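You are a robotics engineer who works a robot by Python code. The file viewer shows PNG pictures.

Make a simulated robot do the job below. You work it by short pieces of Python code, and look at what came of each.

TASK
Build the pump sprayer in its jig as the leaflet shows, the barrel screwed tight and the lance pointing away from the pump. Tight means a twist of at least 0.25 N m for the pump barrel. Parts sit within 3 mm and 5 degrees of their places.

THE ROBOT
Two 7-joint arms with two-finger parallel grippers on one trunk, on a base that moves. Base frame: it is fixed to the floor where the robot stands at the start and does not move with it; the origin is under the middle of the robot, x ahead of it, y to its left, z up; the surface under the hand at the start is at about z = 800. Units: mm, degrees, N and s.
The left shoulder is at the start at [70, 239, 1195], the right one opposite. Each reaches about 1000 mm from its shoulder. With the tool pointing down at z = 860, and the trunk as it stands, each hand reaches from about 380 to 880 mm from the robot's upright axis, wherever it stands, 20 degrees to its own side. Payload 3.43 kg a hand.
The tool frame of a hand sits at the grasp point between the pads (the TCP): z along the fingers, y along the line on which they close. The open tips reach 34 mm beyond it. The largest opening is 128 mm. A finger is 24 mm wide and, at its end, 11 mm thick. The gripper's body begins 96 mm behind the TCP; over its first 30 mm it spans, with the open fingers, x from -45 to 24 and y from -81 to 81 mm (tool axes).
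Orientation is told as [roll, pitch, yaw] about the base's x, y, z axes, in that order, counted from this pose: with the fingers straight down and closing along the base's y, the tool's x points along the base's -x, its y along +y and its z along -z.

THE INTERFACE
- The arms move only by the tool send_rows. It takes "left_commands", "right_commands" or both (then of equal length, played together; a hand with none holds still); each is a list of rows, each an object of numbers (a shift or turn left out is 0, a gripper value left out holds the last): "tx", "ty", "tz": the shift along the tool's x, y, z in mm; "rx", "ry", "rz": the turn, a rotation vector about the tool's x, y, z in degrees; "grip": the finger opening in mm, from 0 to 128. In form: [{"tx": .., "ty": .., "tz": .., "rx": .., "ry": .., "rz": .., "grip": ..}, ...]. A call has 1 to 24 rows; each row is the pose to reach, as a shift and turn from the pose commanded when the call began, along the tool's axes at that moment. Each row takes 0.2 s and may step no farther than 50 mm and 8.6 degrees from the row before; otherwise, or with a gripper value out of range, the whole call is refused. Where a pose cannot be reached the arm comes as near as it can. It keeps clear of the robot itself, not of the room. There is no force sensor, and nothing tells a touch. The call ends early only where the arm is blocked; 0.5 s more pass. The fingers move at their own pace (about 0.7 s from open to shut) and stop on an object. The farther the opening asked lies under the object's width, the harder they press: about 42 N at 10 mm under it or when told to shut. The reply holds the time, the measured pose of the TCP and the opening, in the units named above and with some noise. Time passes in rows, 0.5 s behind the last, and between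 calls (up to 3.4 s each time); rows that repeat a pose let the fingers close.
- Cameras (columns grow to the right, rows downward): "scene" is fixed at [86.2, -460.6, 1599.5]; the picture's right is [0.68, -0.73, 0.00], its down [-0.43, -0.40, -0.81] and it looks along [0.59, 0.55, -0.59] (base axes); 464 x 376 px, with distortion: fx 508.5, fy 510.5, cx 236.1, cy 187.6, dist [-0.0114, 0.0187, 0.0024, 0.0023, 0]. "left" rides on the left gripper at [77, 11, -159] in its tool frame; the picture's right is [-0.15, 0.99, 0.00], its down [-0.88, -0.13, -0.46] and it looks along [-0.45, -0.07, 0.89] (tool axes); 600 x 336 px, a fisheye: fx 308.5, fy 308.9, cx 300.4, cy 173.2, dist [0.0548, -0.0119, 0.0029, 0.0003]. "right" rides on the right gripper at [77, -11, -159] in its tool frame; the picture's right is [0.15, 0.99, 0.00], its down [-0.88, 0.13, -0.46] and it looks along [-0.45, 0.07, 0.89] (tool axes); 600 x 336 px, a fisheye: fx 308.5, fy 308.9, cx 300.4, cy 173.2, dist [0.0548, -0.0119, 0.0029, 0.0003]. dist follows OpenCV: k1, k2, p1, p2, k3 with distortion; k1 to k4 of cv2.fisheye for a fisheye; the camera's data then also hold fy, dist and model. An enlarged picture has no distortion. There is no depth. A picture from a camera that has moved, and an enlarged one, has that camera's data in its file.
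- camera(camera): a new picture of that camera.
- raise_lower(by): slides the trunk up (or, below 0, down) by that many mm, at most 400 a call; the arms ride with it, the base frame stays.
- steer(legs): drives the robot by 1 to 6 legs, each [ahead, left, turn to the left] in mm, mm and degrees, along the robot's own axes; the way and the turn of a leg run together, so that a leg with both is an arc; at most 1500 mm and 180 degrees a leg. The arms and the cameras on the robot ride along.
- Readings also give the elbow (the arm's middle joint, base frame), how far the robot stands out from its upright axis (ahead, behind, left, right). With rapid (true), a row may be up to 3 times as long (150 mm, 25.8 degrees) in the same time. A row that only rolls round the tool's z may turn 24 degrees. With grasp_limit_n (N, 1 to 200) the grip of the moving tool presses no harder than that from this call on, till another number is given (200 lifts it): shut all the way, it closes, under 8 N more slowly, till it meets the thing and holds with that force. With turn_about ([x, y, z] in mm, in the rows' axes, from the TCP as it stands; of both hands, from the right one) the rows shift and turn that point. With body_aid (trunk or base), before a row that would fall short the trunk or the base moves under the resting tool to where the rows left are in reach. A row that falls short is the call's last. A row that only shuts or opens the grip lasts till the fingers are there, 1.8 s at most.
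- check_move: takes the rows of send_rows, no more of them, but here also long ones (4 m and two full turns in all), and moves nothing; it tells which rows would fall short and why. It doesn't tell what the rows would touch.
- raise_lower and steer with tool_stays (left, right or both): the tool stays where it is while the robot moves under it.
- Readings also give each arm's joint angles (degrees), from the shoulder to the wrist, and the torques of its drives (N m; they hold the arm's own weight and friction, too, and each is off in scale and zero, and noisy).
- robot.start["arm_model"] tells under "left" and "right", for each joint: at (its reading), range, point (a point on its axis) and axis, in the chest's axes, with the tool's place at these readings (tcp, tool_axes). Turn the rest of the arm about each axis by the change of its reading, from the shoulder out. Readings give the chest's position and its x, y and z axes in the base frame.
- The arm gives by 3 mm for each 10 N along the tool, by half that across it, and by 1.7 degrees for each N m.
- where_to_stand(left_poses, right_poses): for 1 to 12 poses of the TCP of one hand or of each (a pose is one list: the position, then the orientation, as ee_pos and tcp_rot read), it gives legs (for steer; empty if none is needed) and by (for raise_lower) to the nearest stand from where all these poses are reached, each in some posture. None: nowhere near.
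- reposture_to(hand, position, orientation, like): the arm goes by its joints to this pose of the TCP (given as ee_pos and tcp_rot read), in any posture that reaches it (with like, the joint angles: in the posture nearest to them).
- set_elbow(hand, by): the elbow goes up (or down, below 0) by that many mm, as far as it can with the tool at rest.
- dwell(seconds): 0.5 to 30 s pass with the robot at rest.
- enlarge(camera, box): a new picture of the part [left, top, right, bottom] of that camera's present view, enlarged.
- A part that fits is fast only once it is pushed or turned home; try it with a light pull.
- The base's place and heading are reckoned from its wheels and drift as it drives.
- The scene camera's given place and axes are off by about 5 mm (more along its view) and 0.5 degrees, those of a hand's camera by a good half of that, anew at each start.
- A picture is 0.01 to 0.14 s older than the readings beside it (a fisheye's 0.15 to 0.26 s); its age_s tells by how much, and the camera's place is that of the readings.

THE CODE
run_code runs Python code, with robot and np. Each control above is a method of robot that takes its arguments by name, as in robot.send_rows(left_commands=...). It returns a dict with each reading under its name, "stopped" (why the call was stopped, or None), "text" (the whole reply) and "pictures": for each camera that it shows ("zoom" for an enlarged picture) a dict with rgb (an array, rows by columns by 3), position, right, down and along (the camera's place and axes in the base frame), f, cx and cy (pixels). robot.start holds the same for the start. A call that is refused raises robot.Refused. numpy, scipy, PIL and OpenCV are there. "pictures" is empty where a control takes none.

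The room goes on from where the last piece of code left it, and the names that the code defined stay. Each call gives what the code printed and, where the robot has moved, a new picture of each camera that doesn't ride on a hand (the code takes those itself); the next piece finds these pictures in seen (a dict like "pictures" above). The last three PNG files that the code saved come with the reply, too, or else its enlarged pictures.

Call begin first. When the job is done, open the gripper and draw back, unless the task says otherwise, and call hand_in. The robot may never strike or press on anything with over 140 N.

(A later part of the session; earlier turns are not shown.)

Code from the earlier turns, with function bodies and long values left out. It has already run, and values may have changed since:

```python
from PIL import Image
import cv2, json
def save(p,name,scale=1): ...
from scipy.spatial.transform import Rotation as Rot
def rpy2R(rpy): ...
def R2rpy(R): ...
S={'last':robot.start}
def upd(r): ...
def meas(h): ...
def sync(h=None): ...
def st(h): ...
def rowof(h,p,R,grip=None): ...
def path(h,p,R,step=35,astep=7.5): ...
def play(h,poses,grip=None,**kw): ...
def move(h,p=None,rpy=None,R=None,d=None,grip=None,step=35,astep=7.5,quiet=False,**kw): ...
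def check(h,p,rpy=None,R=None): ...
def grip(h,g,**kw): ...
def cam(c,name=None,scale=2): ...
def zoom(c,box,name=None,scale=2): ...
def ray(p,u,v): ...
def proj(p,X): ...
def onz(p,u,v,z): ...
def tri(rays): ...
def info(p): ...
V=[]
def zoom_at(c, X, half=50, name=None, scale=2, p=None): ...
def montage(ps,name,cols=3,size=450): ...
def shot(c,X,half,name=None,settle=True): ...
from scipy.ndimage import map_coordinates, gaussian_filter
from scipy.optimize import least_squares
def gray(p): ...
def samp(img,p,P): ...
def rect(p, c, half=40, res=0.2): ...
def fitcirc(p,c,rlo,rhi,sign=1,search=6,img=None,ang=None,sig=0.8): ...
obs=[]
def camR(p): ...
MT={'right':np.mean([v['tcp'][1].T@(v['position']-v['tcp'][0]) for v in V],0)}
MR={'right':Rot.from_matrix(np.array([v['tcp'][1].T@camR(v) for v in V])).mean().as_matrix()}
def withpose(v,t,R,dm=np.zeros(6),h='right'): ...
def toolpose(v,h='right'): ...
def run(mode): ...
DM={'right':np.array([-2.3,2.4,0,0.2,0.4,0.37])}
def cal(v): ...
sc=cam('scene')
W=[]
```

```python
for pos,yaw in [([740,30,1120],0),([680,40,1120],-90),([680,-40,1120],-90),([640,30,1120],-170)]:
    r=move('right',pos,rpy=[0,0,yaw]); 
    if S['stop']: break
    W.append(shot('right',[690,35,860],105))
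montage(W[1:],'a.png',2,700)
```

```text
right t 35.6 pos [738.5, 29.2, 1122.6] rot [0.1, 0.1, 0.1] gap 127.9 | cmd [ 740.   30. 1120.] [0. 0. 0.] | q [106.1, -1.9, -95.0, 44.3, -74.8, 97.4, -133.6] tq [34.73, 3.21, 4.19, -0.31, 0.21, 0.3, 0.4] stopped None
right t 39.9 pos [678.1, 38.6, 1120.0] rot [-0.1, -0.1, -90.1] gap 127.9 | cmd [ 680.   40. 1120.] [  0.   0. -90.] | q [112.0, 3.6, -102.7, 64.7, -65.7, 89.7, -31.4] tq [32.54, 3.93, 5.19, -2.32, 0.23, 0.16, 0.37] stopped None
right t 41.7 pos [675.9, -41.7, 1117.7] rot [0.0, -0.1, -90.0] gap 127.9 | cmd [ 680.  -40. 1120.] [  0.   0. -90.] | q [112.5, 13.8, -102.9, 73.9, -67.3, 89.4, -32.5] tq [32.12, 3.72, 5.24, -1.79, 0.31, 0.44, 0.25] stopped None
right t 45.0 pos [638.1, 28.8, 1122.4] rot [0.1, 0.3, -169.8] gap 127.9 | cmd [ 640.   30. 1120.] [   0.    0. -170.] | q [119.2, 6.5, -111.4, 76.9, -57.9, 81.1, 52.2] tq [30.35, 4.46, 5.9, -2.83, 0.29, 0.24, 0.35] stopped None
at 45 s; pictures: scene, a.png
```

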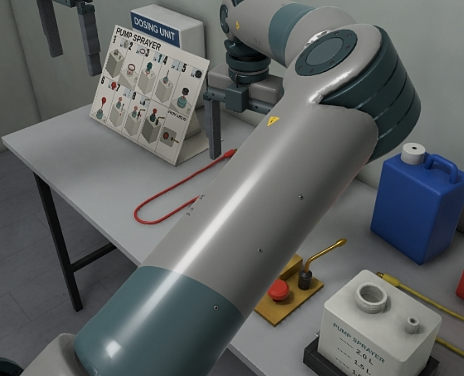

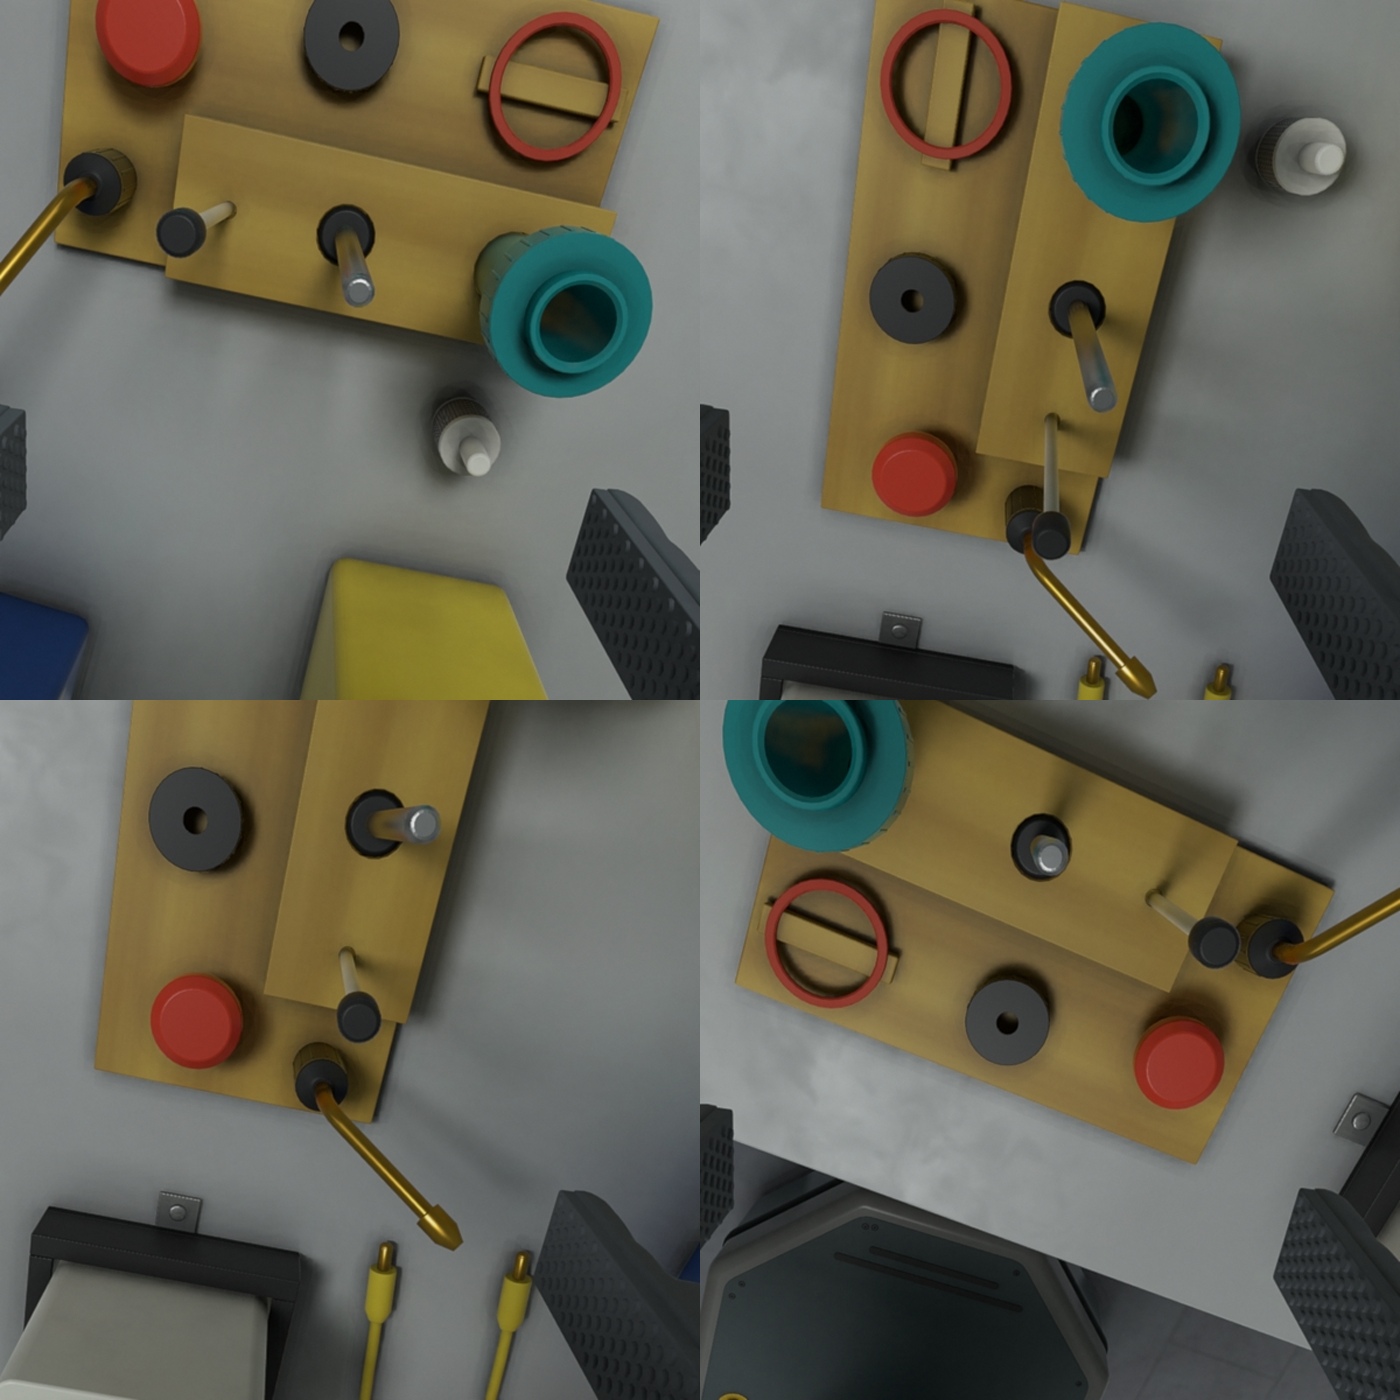

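```python
picks=[dict(cap=(608,413),knob=(267,409),ring=(947,487),rod=(612,949),pist=(600,725),tube=(324,853),barrel=(968,957),lcone=(175,655),tc=(160,157),tc2=(1119,375),bc=(333,543),bc2=(1049,690)),
dict(cap=(351,37),ring=(555,87),rod=(360,291),pist=(346,233),tube=(179,232),barrel=(579,323),bc=(186,115),bc2=(616,212),tc2=(659,17)),
dict(ring=(246,84),cap=(212,301),knob=(212,476),rod=(402,398),pist=(377,308),tube=(351,542),barrel=(456,126),bc=(277,452),tc=(122,507),bc2=(359,4),ltip=(452,695)),
dict(cap=(195,120),knob=(193,322),rod=(423,124),pist=(376,123),tube=(359,318),bc=(265,294),tc=(95,367),ltip=(458,545),lcone=(322,388)),
dict(ring=(126,243),cap=(307,323),knob=(478,366),rod=(350,157),pist=(341,146),tube=(516,243),barrel=(106,50),bc=(470,292),tc=(497,463),tc2=(36,281),lcone=(585,252))]
scl=[2,7/6,7/6,7/6,7/6]
P={}
for n in ['cap','knob','ring','rod','pist','tube','barrel','lcone','ltip','tc','tc2','bc','bc2']:
    X,e=tri([ray(cal(w),(pk[n][0]+.5)/s-.5,(pk[n][1]+.5)/s-.5) for w,pk,s in zip(W,picks,scl) if n in pk]); P[n]=X; print(n,np.round(X,1),e)
```

```text
cap [627.2  31.6 808.6] [3.43, 1.47, 0.43, 3.39, 1.84]
knob [636.9 -56.3 823.7] [4.43, 0.37, 2.53, 2.26]
ring [633.3 128.9 796.2] [2.89, 1.78, 0.62, 2.16]
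rod [708.8  40.8 984.6] [3.12, 0.98, 0.4, 2.67, 1.78]
pist [709.1  41.5 819.8] [3.41, 2.84, 0.54, 3.97, 1.2]
tube [701.3 -18.  972.5] [2.94, 1.45, 0.61, 2.85, 1.71]
barrel [713.5 121.6 949.9] [3.34, 0.88, 1.2, 2.51]
lcone [703.2 -78.  834.6] [2.23, 3.84, 1.86]
ltip [ 767.5 -113.5  919.8] [0.99, 0.99]
tc [583.6 -94.4 790.3] [3.13, 0.6, 3.03, 1.6]
tc2 [598.5 170.8 788.1] [2.59, 1.85, 2.28]
bc [668.9 -38.  823.6] [3.09, 1.77, 0.67, 3.27, 1.66]
bc2 [680.6 164.4 820. ] [2.08, 1.44, 0.92]
at 45 s; pictures: none, as the robot has not moved
```

```python
for w in W:
    t,R=toolpose(w); print(np.round(t-w['cmd'][0],1),np.round(w['tcp'][0]-w['cmd'][0],1),np.round(R2rpy(R),2))
def calm(v):
    h=v['hand']; return withpose(v,*toolpose(v,h),DM[h],h)
for n in ['cap','knob','ring','rod','pist','tube','barrel','lcone','ltip','tc','tc2','bc','bc2']:
    X,e=tri([ray(calm(w),(pk[n][0]+.5)/s-.5,(pk[n][1]+.5)/s-.5) for w,pk,s in zip(W,picks,scl) if n in pk]); P[n]=X; print(n,np.round(X,1),e)
print(S['last']['text'])
```

```text
[-0.4  1.   0.5] [-1.8  3.   1.8] [-0.05 -0.1   0.2 ]
[-0.6 -1.2  2.9] [-2.9  0.   3.8] [-0.   -0.14  0.2 ]
[-2.6 -2.1  0.2] [-1.9 -1.5  0.1] [-1.000e-02 -1.800e-01 -9.001e+01]
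[-3.4 -1.5 -1.6] [-3.8 -3.  -1.4] [-8.000e-02 -1.500e-01 -9.002e+01]
[-1.6 -1.   0.6] [-2.2 -1.2  2.5] [ 7.0000e-02  4.2000e-01 -1.6963e+02]
cap [626.6  30.3 815. ] [1.86, 1.18, 1.34, 2.04, 2.29]
knob [636.  -55.9 830.9] [3.23, 1.35, 2.04, 2.38]
ring [632.8 126.7 803.4] [1.6, 1.32, 1.3, 2.79]
rod [706.6  39.9 989.5] [1.56, 0.68, 1.16, 0.9, 1.96]
pist [707.3  40.4 826.5] [1.82, 1.64, 1.29, 1.97, 2.49]
tube [699.4 -18.2 977.4] [1.39, 0.99, 1.34, 1.48, 2.11]
barrel [711.6 119.8 955.7] [2.15, 0.21, 0.5, 2.49]
lcone [702.2 -77.9 837.4] [0.92, 2.23, 1.33]
ltip [ 762.4 -112.1  926.6] [0.2, 0.2]
tc [583.7 -93.8 797.4] [1.82, 1.53, 2.37, 2.01]
tc2 [598.2 170.  789.2] [1.74, 2.14, 1.91]
bc [667.8 -38.2 829.8] [1.51, 0.83, 1.09, 1.5, 1.67]
bc2 [678.5 160.6 831.7] [0.97, 0.5, 0.8]
time_s: 45.5
left_ee_pos: [558.6, 419.4, 1228.2]
left_tcp_rot: [0.0, 0.0, 0.2]
left_finger_gap: 128.0
left_joint angles: [126.2, 56.9, -100.0, 91.9, -69.4, 109.6, -143.1]
left_joint torques: [20.41, -11.37, 9.8, -1.93, -0.18, 0.0, 0.0]
left_elbow: [285.5, 581.9, 1344.6]
right_ee_pos: [637.8, 28.8, 1122.5]
right_tcp_rot: [0.1, 0.3, -169.7]
right_finger_gap: 127.9
right_joint angles: [119.2, 6.6, -111.3, 77.0, -57.9, 81.1, 52.2]
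right_joint torques: [29.81, 4.75, 4.79, -3.12, 0.28, 0.34, 0.18]
right_elbow: [451.6, -260.8, 1395.0]
trunk travel left (down, up): [-675.0, 265.0]
robot x, y, heading: [2.1, -3.0, -0.2]
stands out: [734.0, 299.0, 660.0, 336.0]
chest position: [6.1, 2.6, 1193.7]
chest axes: [[1.0, 0.0, -0.0042], [0.0, 1.0, -0.0017], [0.0042, 0.0017, 1.0]]
at 45 s; pictures: none, as the robot has not moved
```

```python
OB=[] # (view, name, uv)
for v,ob in zip(V,obs): OB+=[(v,'neck',ob[0]),(v,'outlet',ob[1])]
for w,pk,s in zip(W,picks,scl):
    for n in pk: OB.append((w,n,(np.array(pk[n])+.5)/s-.5))
P['neck']=np.array([630,-247,974.]);P['outlet']=np.array([626,-321,974.])
def mixpose(v,a,b):
    t1,R1=toolpose(v,v['hand']); t0,R0_=v['cmd']
    return t0+a*(t1-t0), R0_@Rot.from_rotvec(b*Rot.from_matrix(R0_.T@R1).as_rotvec()).as_matrix()
def bundle(a,b,pr=True,OB=OB,fscale=False):
    names=sorted(set(n for _,n,_ in OB))
    def res(x):
        o=[];cache={}
        for v,n,uv in OB:
            if id(v) not in cache:
                q=withpose(v,*mixpose(v,a,b),x[:6],v['hand']); 
                cache[id(v)]=q
            q=cache[id(v)]; i=names.index(n); X=x[6+3*i:9+3*i]
            o+=list((proj(q,X)-uv)/v['f']*np.linalg.norm(X-q['position']))
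        o+=list(x[:3]/3*0.7)+list(x[3:6]/0.3*0.7)
        return np.array(o)
    s=least_squares(res,np.r_[np.zeros(6),np.concatenate([P[n] for n in names])])
    print(a,b,np.round(s.x[:6],2),'rms V',np.sqrt(np.mean(s.fun[:44]**2)).round(2),'rms W',np.sqrt(np.mean(s.fun[44:-6]**2)).round(2))
    return s,{n:s.x[6+3*i:9+3*i] for i,n in enumerate(names)}
np.set_printoptions(suppress=True,linewidth=160)
for a,b in[(0,0),(1,1),(0,1),(1,0),(.5,1),(.5,.5)]: s,Q=bundle(a,b)
s,Q=bundle(1,1)
for n in Q: print(n,np.round(Q[n],1))
```

```text
0 0 [-0.73  0.48  0.   -0.05 -0.06 -0.73] rms V 0.88 rms W 1.31
1 1 [-0.64  1.99 -0.69 -0.02 -0.06  0.1 ] rms V 0.71 rms W 0.57
0 1 [-0.44  0.2   1.74 -0.16 -0.14 -0.48] rms V 0.84 rms W 0.97
1 0 [-0.99  2.25 -0.    0.09  0.03 -0.15] rms V 0.71 rms W 0.71
0.5 1 [-0.54  1.08  0.52 -0.09 -0.1  -0.19] rms V 0.67 rms W 0.7
0.5 0.5 [-0.71  1.22  0.95 -0.03 -0.06 -0.31] rms V 0.66 rms W 0.8
1 1 [-0.64  1.99 -0.69 -0.02 -0.06  0.1 ] rms V 0.71 rms W 0.57
barrel [710.9 118.9 962.4]
bc [669.  -36.6 842.5]
bc2 [678.8 158.4 843.5]
cap [628.5  30.  827.9]
knob [637.7 -54.7 842.3]
lcone [701.9 -75.4 851.1]
ltip [ 763.9 -112.2  930.3]
neck [ 629.6 -247.9  975.8]
outlet [ 625.7 -321.3  975.7]
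pist [707.1  40.2 839.1]
ring [634.2 124.  818.6]
rod [706.7  40.1 993.8]
tc [586.9 -91.5 811.4]
tc2 [600.1 165.3 806.7]
tube [699.8 -17.4 982. ]
at 45 s; pictures: none, as the robot has not moved
```

```python
DM['right']=s.x[:6].copy(); P=Q
move('right',[600,110,1100],rpy=[0,0,-90])
def toolcam(v,h=None):
    h=h or v['hand']; return withpose(v,np.zeros(3),np.eye(3),DM[h],h)
def draw(p,pts,scale=2,color=(255,255,0),im=None,rad=2):
    if im is None: im=np.array(Image.fromarray(np.asarray(p['rgb']).astype(np.uint8)).resize((p['rgb'].shape[1]*scale,p['rgb'].shape[0]*scale),Image.LANCZOS))
    for u,v in np.atleast_2d(proj(p,pts)):
        if np.isfinite(u) and abs(u)<1e4 and abs(v)<1e4: cv2.circle(im,(int(round(((u+.5)*scale-.5)*16)),int(round(((v+.5)*scale-.5)*16))),int(rad*16),color,-1,cv2.LINE_AA,4)
    return im
FT=[]
for g,nm in((60,'a.png'),(16,'b.png')):
    grip('right',g); upd(robot.dwell(seconds=0.5)); gg=S['last']['right_finger_gap']
    t,R=meas('right'); z=shot('right',t+R@[0,0,25],65 if g>30 else 50); FT.append((z,gg))
    pts=[[x,y*gg/2,34] for x in(-12,12) for y in(-1,1)]+[[12,y*gg/2,0] for y in (-1,1)]
    Image.fromarray(draw(toolcam(z),pts)).save(nm)
```

```text
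right t 48.2 pos [596.1, 108.2, 1099.4] rot [0.3, 0.0, -89.8] gap 127.9 | cmd [ 600.  110. 1100.] [  0.   0. -90.] | q [112.1, 0.3, -100.1, 77.2, -66.6, 85.5, -16.1] tq [28.51, 5.21, 6.41, -2.14, 0.2, 0.31, 0.28] stopped None
right t 49.0 pos [596.1, 108.0, 1099.3] rot [0.2, -0.1, -89.8] gap 60.1 | cmd [ 600.  110. 1100.] [  0.   0. -90.] | q [112.1, 0.3, -100.1, 77.1, -66.6, 85.7, -16.2] tq [28.85, 4.45, 6.71, -1.55, 0.3, 0.47, 0.14] stopped None
right t 50.7 pos [596.6, 108.6, 1099.3] rot [0.1, -0.1, -89.8] gap 16.5 | cmd [ 600.  110. 1100.] [  0.   0. -90.] | q [112.1, 0.1, -100.1, 76.8, -66.5, 85.8, -16.3] tq [29.69, 5.46, 5.57, -1.29, 0.2, 0.21, 0.3] stopped None
at 52 s; pictures: scene, a.png, b.png
```

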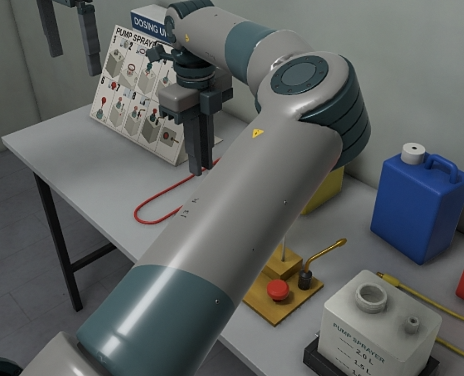

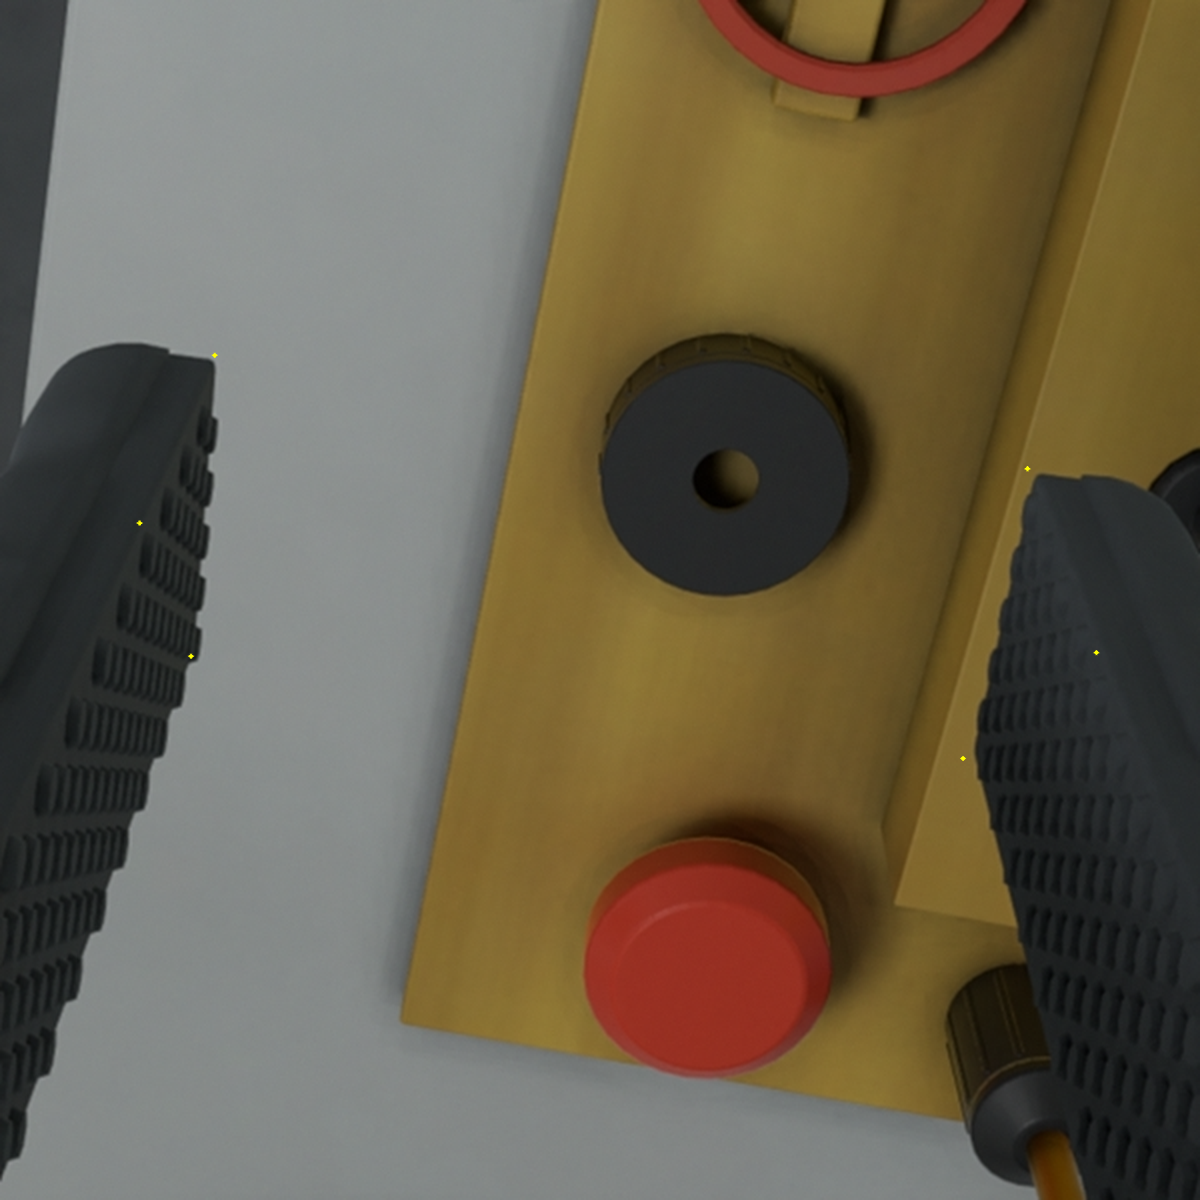

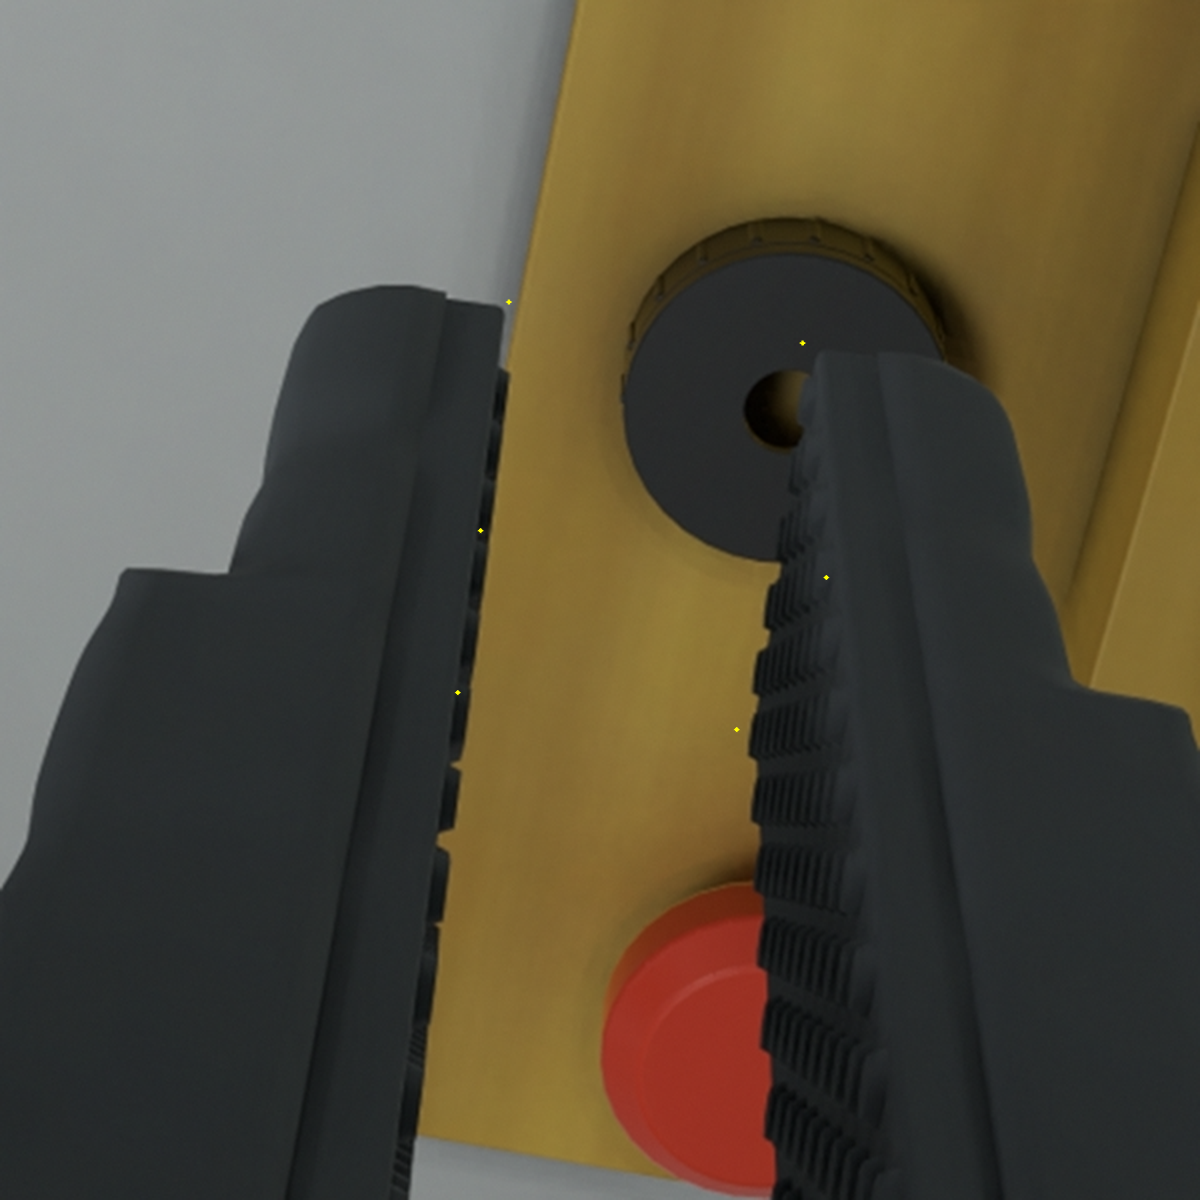

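```python
MT['left']=np.array([77,11,-159.])
pl=cam('left'); t,R=meas('left'); MR['left']=R.T@camR(pl); DM['left']=np.zeros(6)
print(np.round(MR['left'],3))
def viewpose(h,c,tg,off=15):
    d=np.array(tg,float)-np.array(c,float); az=np.degrees(np.arctan2(d[1],d[0])); e=np.degrees(np.arctan2(-d[2],np.hypot(d[0],d[1])))
    rpy=[0,-(90-e-off),az]; R=rpy2R(rpy)
    return np.array(c)-R@MT[h],rpy
p_,rpy=viewpose('left',[380,370,910],[634,124,820]); print(p_,rpy)
check('left',p_,rpy)
print(S['last']['left_joint angles'])
# table edge
sc=cam('scene')
for u,v in[(2,138),(130,240),(290,374)]: print(np.round(onz(sc,u,v,800)))
for u,v in[(175,166),(89,116),(223,141)]: print('leaflet',np.round(onz(sc,u,v,800)))
```

```text
[[-0.148 -0.881 -0.449]
 [ 0.989 -0.131 -0.07 ]
 [ 0.003 -0.454  0.891]]
[499.02102341 239.41434321 899.39895161] [0, np.float64(-60.71995842229407), np.float64(-44.083345743614714)]
every row is in reach
[126.2, 56.9, -100.0, 91.9, -69.4, 109.6, -143.1]
[577. 988. 800.]
[562. 325. 800.]
[ 541. -165.  800.]
leaflet [839. 481. 800.]
leaflet [840. 911. 800.]
leaflet [1028.  477.  800.]
at 52 s; pictures: scene
```

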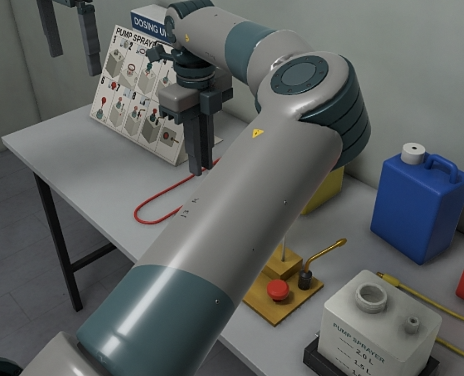

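```python
sync('left')
move('left',[490,330,1050],rpy=[0,-35,-25])
move('left',p_,rpy=rpy)
print(S['last']['left_elbow'])
pl=cam('left','a.png')
L=[shot('left',[640,115,825],50,'b.png')]
```

```text
left t 53.7 pos [489.4, 331.5, 1052.0] rot [-0.1, -34.8, -25.2] gap 128.0 | cmd [ 490.  330. 1050.] [ -0. -35. -25.] | q [110.3, 81.2, -100.8, 140.4, -101.8, 65.1, -141.9] tq [11.43, -7.45, 8.95, -0.79, -0.55, -0.64, -0.07] stopped None
left t 56.0 pos [499.2, 241.5, 901.6] rot [0.0, -60.6, -44.2] gap 128.0 | cmd [499.  239.4 899.4] [ -0.  -60.7 -44.1] | q [53.1, 77.7, -85.1, 135.9, -165.4, 21.5, -126.5] tq [11.42, 9.78, 8.9, 3.49, -0.54, -0.69, 0.01] stopped None
[168.9, 651.9, 1125.2]
at 57 s; pictures: scene, a.png, b.png
```

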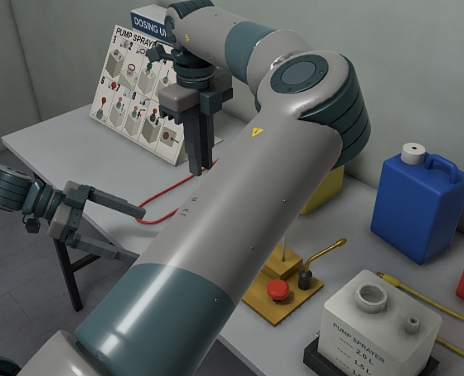

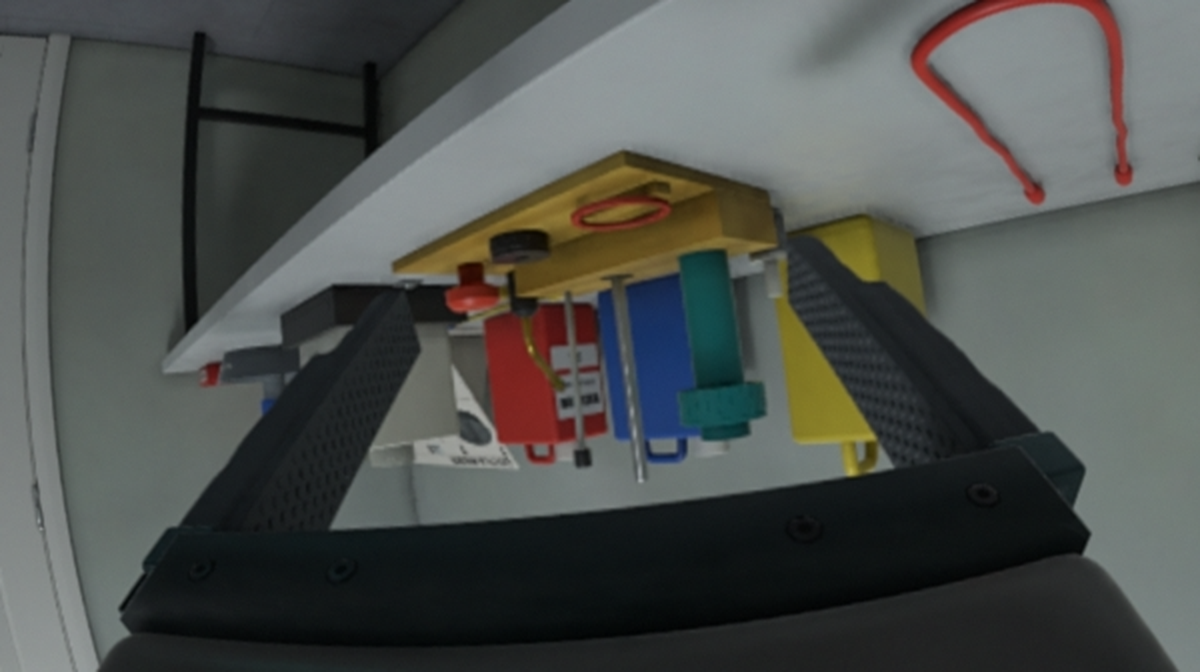

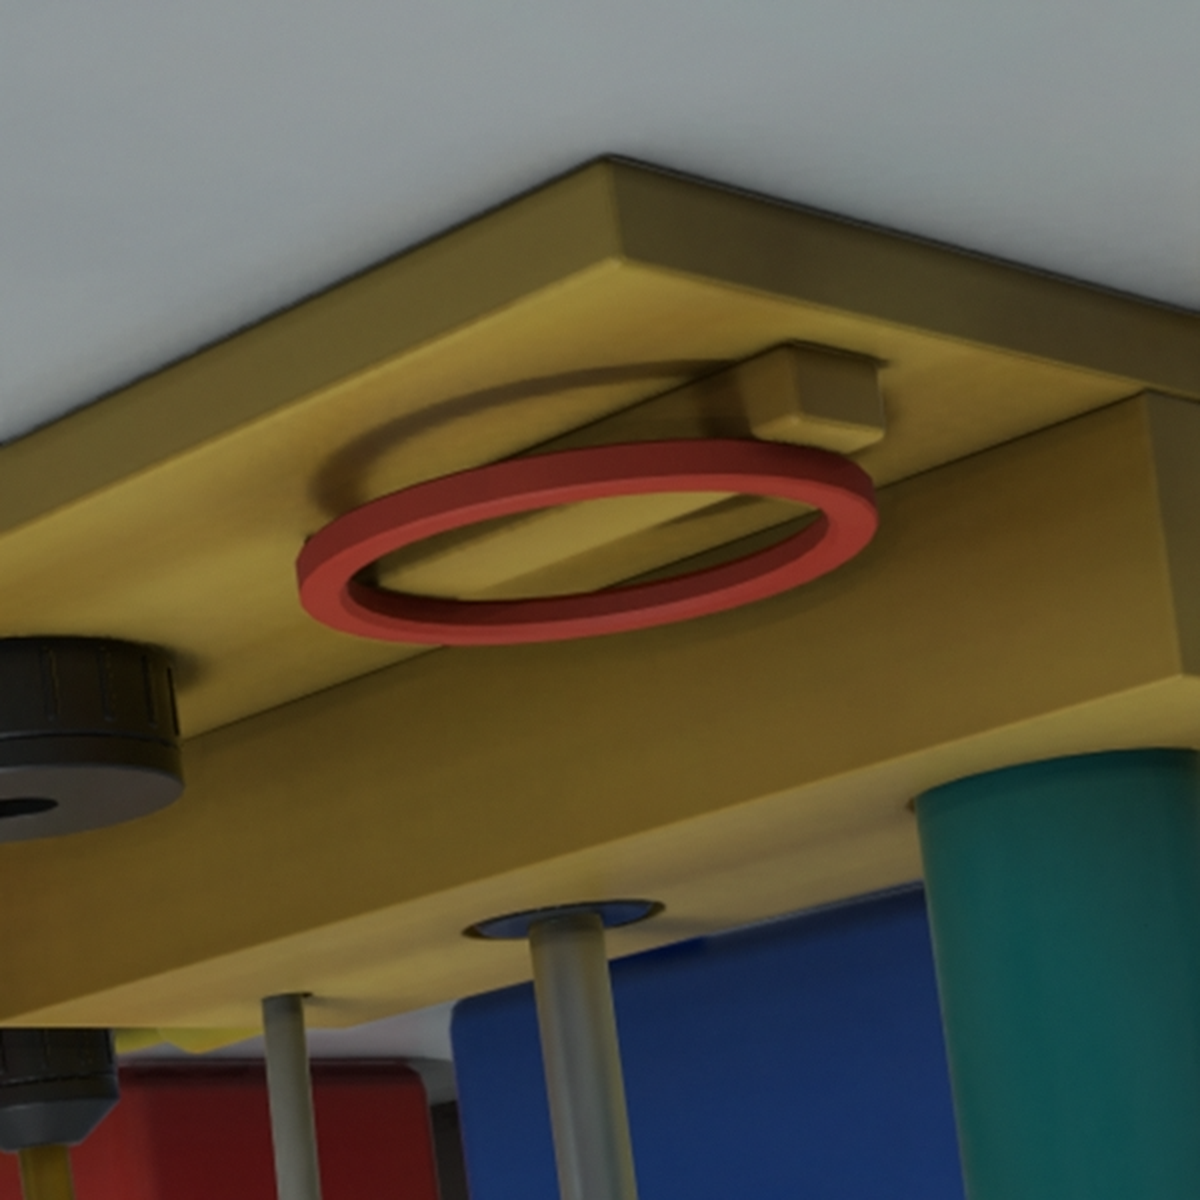

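```python
def elev(p,c,hw=40,zlo=None,zhi=None,res=0.1,tick=10,marks=()):
    c=np.array(c,float); d=c-p['position']; d[2]=0; d/=np.linalg.norm(d); rt=np.array([d[1],-d[0],0])
    zlo=c[2]-hw if zlo is None else zlo; zhi=c[2]+hw if zhi is None else zhi
    us=np.arange(-hw,hw,res); zs=np.arange(zhi,zlo,-res)
    Pp=np.array([c[0],c[1],0])+us[None,:,None]*rt+zs[:,None,None]*np.array([0,0,1.])
    uv=proj(p,Pp.reshape(-1,3)).reshape(len(zs),len(us),2).astype(np.float32)
    im=cv2.remap(np.asarray(p['rgb']).astype(np.uint8),uv[...,0],uv[...,1],cv2.INTER_CUBIC)
    for z in range(int(np.ceil(zlo)),int(zhi)+1):
        y=int(round((zhi-z)/res)); big=z%tick==0
        if big or res<=0.15: cv2.line(im,(0,y),(22 if big else (12 if z%5==0 else 6),y),(255,255,0),1)
        if big: cv2.putText(im,str(z),(24,y+4),0,0.42,(255,255,0),1,cv2.LINE_AA)
    for u in range(-int(hw),int(hw)+1):
        x=int(round((u+hw)/res)); big=u%tick==0
        if big or res<=0.15: cv2.line(im,(x,0),(x,18 if big else (11 if u%5==0 else 6)),(255,255,0),1)
        if big: cv2.putText(im,str(u),(x-8,32),0,0.42,(255,255,0),1,cv2.LINE_AA)
    for y in range(0,im.shape[0],14): cv2.line(im,(int(round(hw/res)),y),(int(round(hw/res)),y+3),(255,255,0),1)
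    print('elev: right dir',np.round(rt,3),'view dir',np.round(d,3),'elev angle',round(np.degrees(np.arctan2(p['position'][2]-c[2],np.linalg.norm((c-p['position'])[:2]))),1))
    return im
def sv(im,name): Image.fromarray(im).save(name)
sv(elev(calm(L[0]),P['ring'],50,790,850,0.08),'a.png')
L.append(shot('left',[711,119,900],70))
sv(elev(calm(L[1]),P['barrel'],60,830,1000,0.15),'b.png')
L.append(shot('left',[690,-10,900],75))
sv(elev(calm(L[2]),P['tube'],120,790,1010,0.2),'c.png')
```

```text
elev: right dir [-0.697 -0.718  0.   ] view dir [ 0.718 -0.697  0.   ] elev angle 14.7
elev: right dir [-0.606 -0.795  0.   ] view dir [ 0.795 -0.606  0.   ] elev angle -6.8
elev: right dir [-0.771 -0.637  0.   ] view dir [ 0.637 -0.771  0.   ] elev angle -7.8
at 58 s; pictures: scene, a.png, b.png, c.png
```

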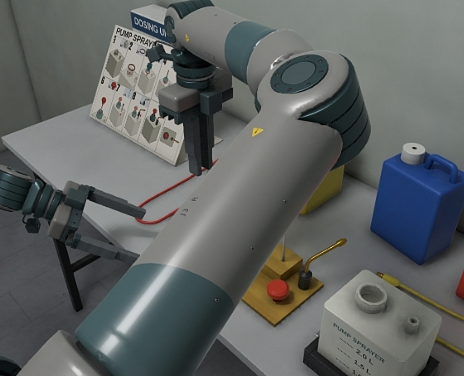

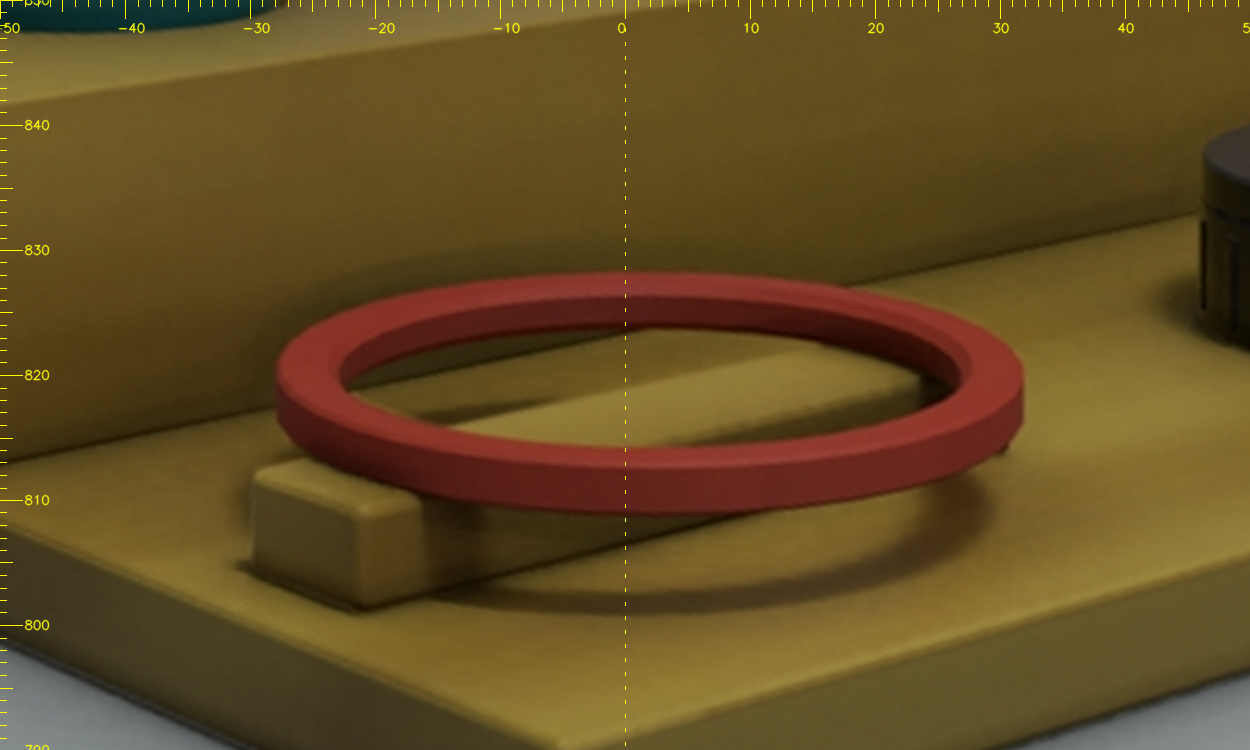

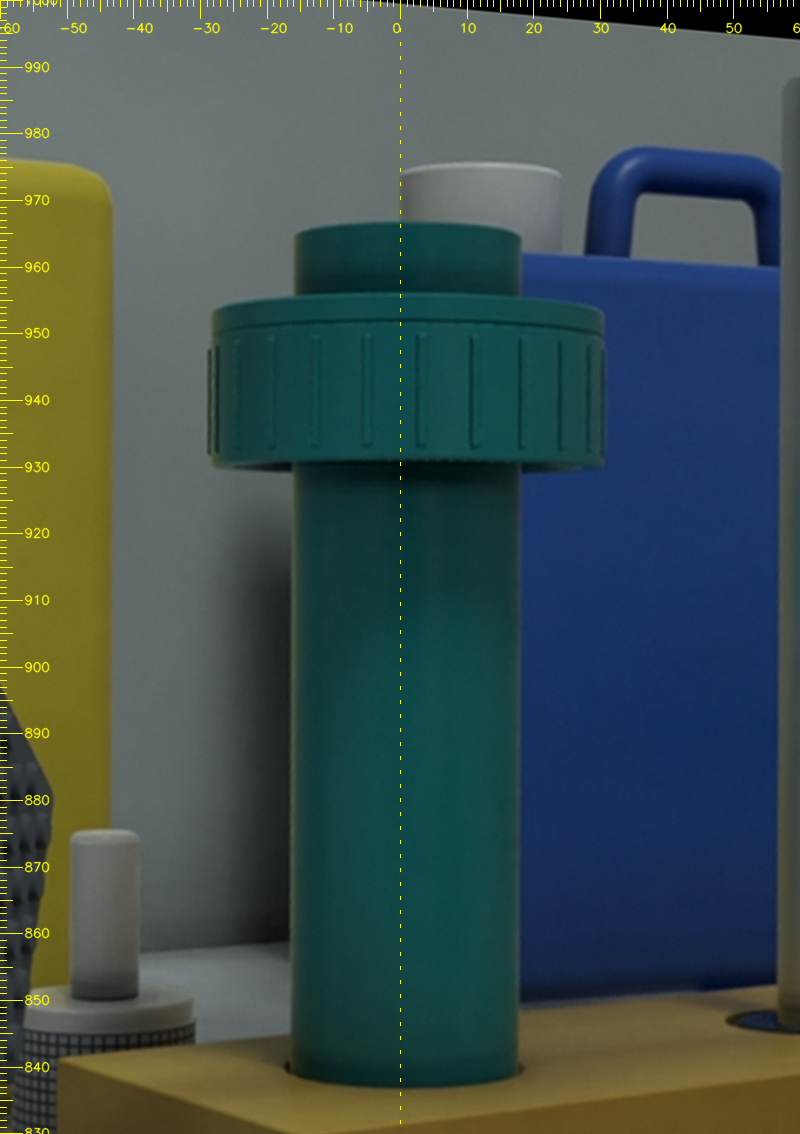

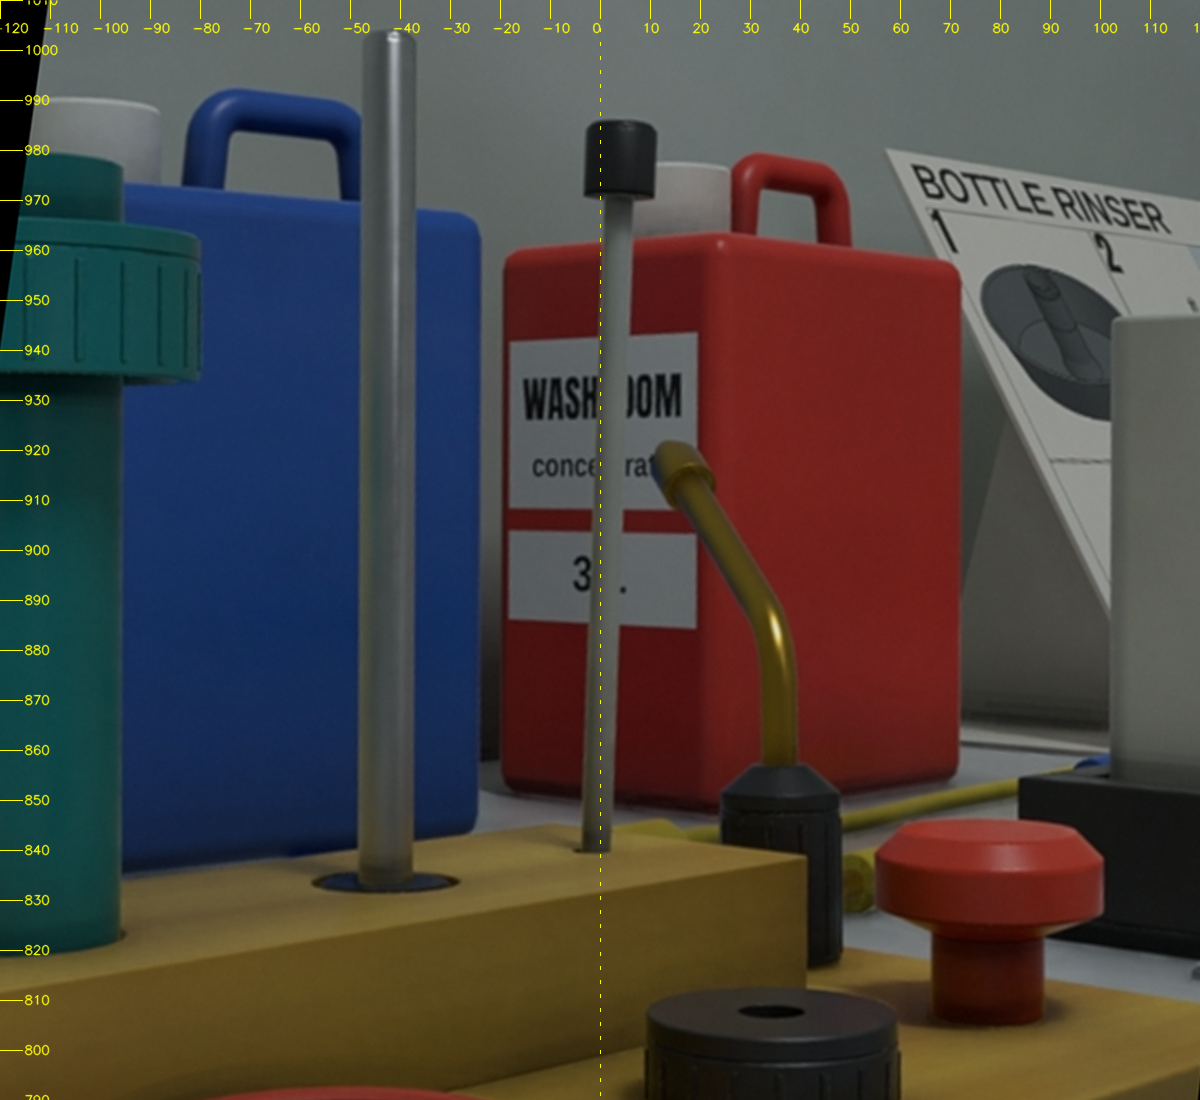

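```python
def redness(p):
    a=np.asarray(p['rgb'],float); return (a[...,0]-a[...,1])
Rg=rpy2R([0,-12,-42])
ring=np.array([634.2,124,817.5])
pg=ring-Rg@np.array([0,0,30.5]); print(pg)
move('right',pg+[0,0,170],R=Rg,grip=68)
move('right',pg+[0,0,70])
z=shot('right',ring,60,'a.png'); q=calm(z)
c,r_,e=fitcirc(q,[634,124,819.5],28.5,31,-1,img=redness(z)); print(c,r_,e)
print('tool from cam',np.round(toolpose(z)[0],1),'tcp',z['tcp'][0])
sv(rect(q,[640,124,816.5],55,0.11),'b.png')
cam('left','c.png')
```

```text
[629.48749084 128.24316231 847.33350182]
right t 59.6 pos [624.3, 126.2, 1017.6] rot [-0.1, -12.3, -41.9] gap 67.9 | cmd [ 629.5  128.2 1017.3] [ -0. -12. -42.] | q [105.7, -6.4, -104.3, 74.2, -81.2, 85.3, -59.8] tq [29.5, 3.45, 5.98, -2.07, 0.13, 0.44, 0.27] stopped None
right t 60.7 pos [627.9, 126.3, 917.0] rot [-0.1, -12.1, -42.1] gap 67.9 | cmd [629.5 128.2 917.3] [ -0. -12. -42.] | q [98.6, -7.6, -110.1, 73.9, -86.1, 78.5, -57.5] tq [29.82, 3.06, 5.73, -0.41, 0.01, 0.41, 0.23] stopped None
[633.88446566 124.52777568 819.5       ] 29.443629385703396 0.10660276576141037
tool from cam [627.7 125.8 917. ] tcp [627.9 126.2 916.7]
at 61 s; pictures: scene, a.png, b.png, c.png
```

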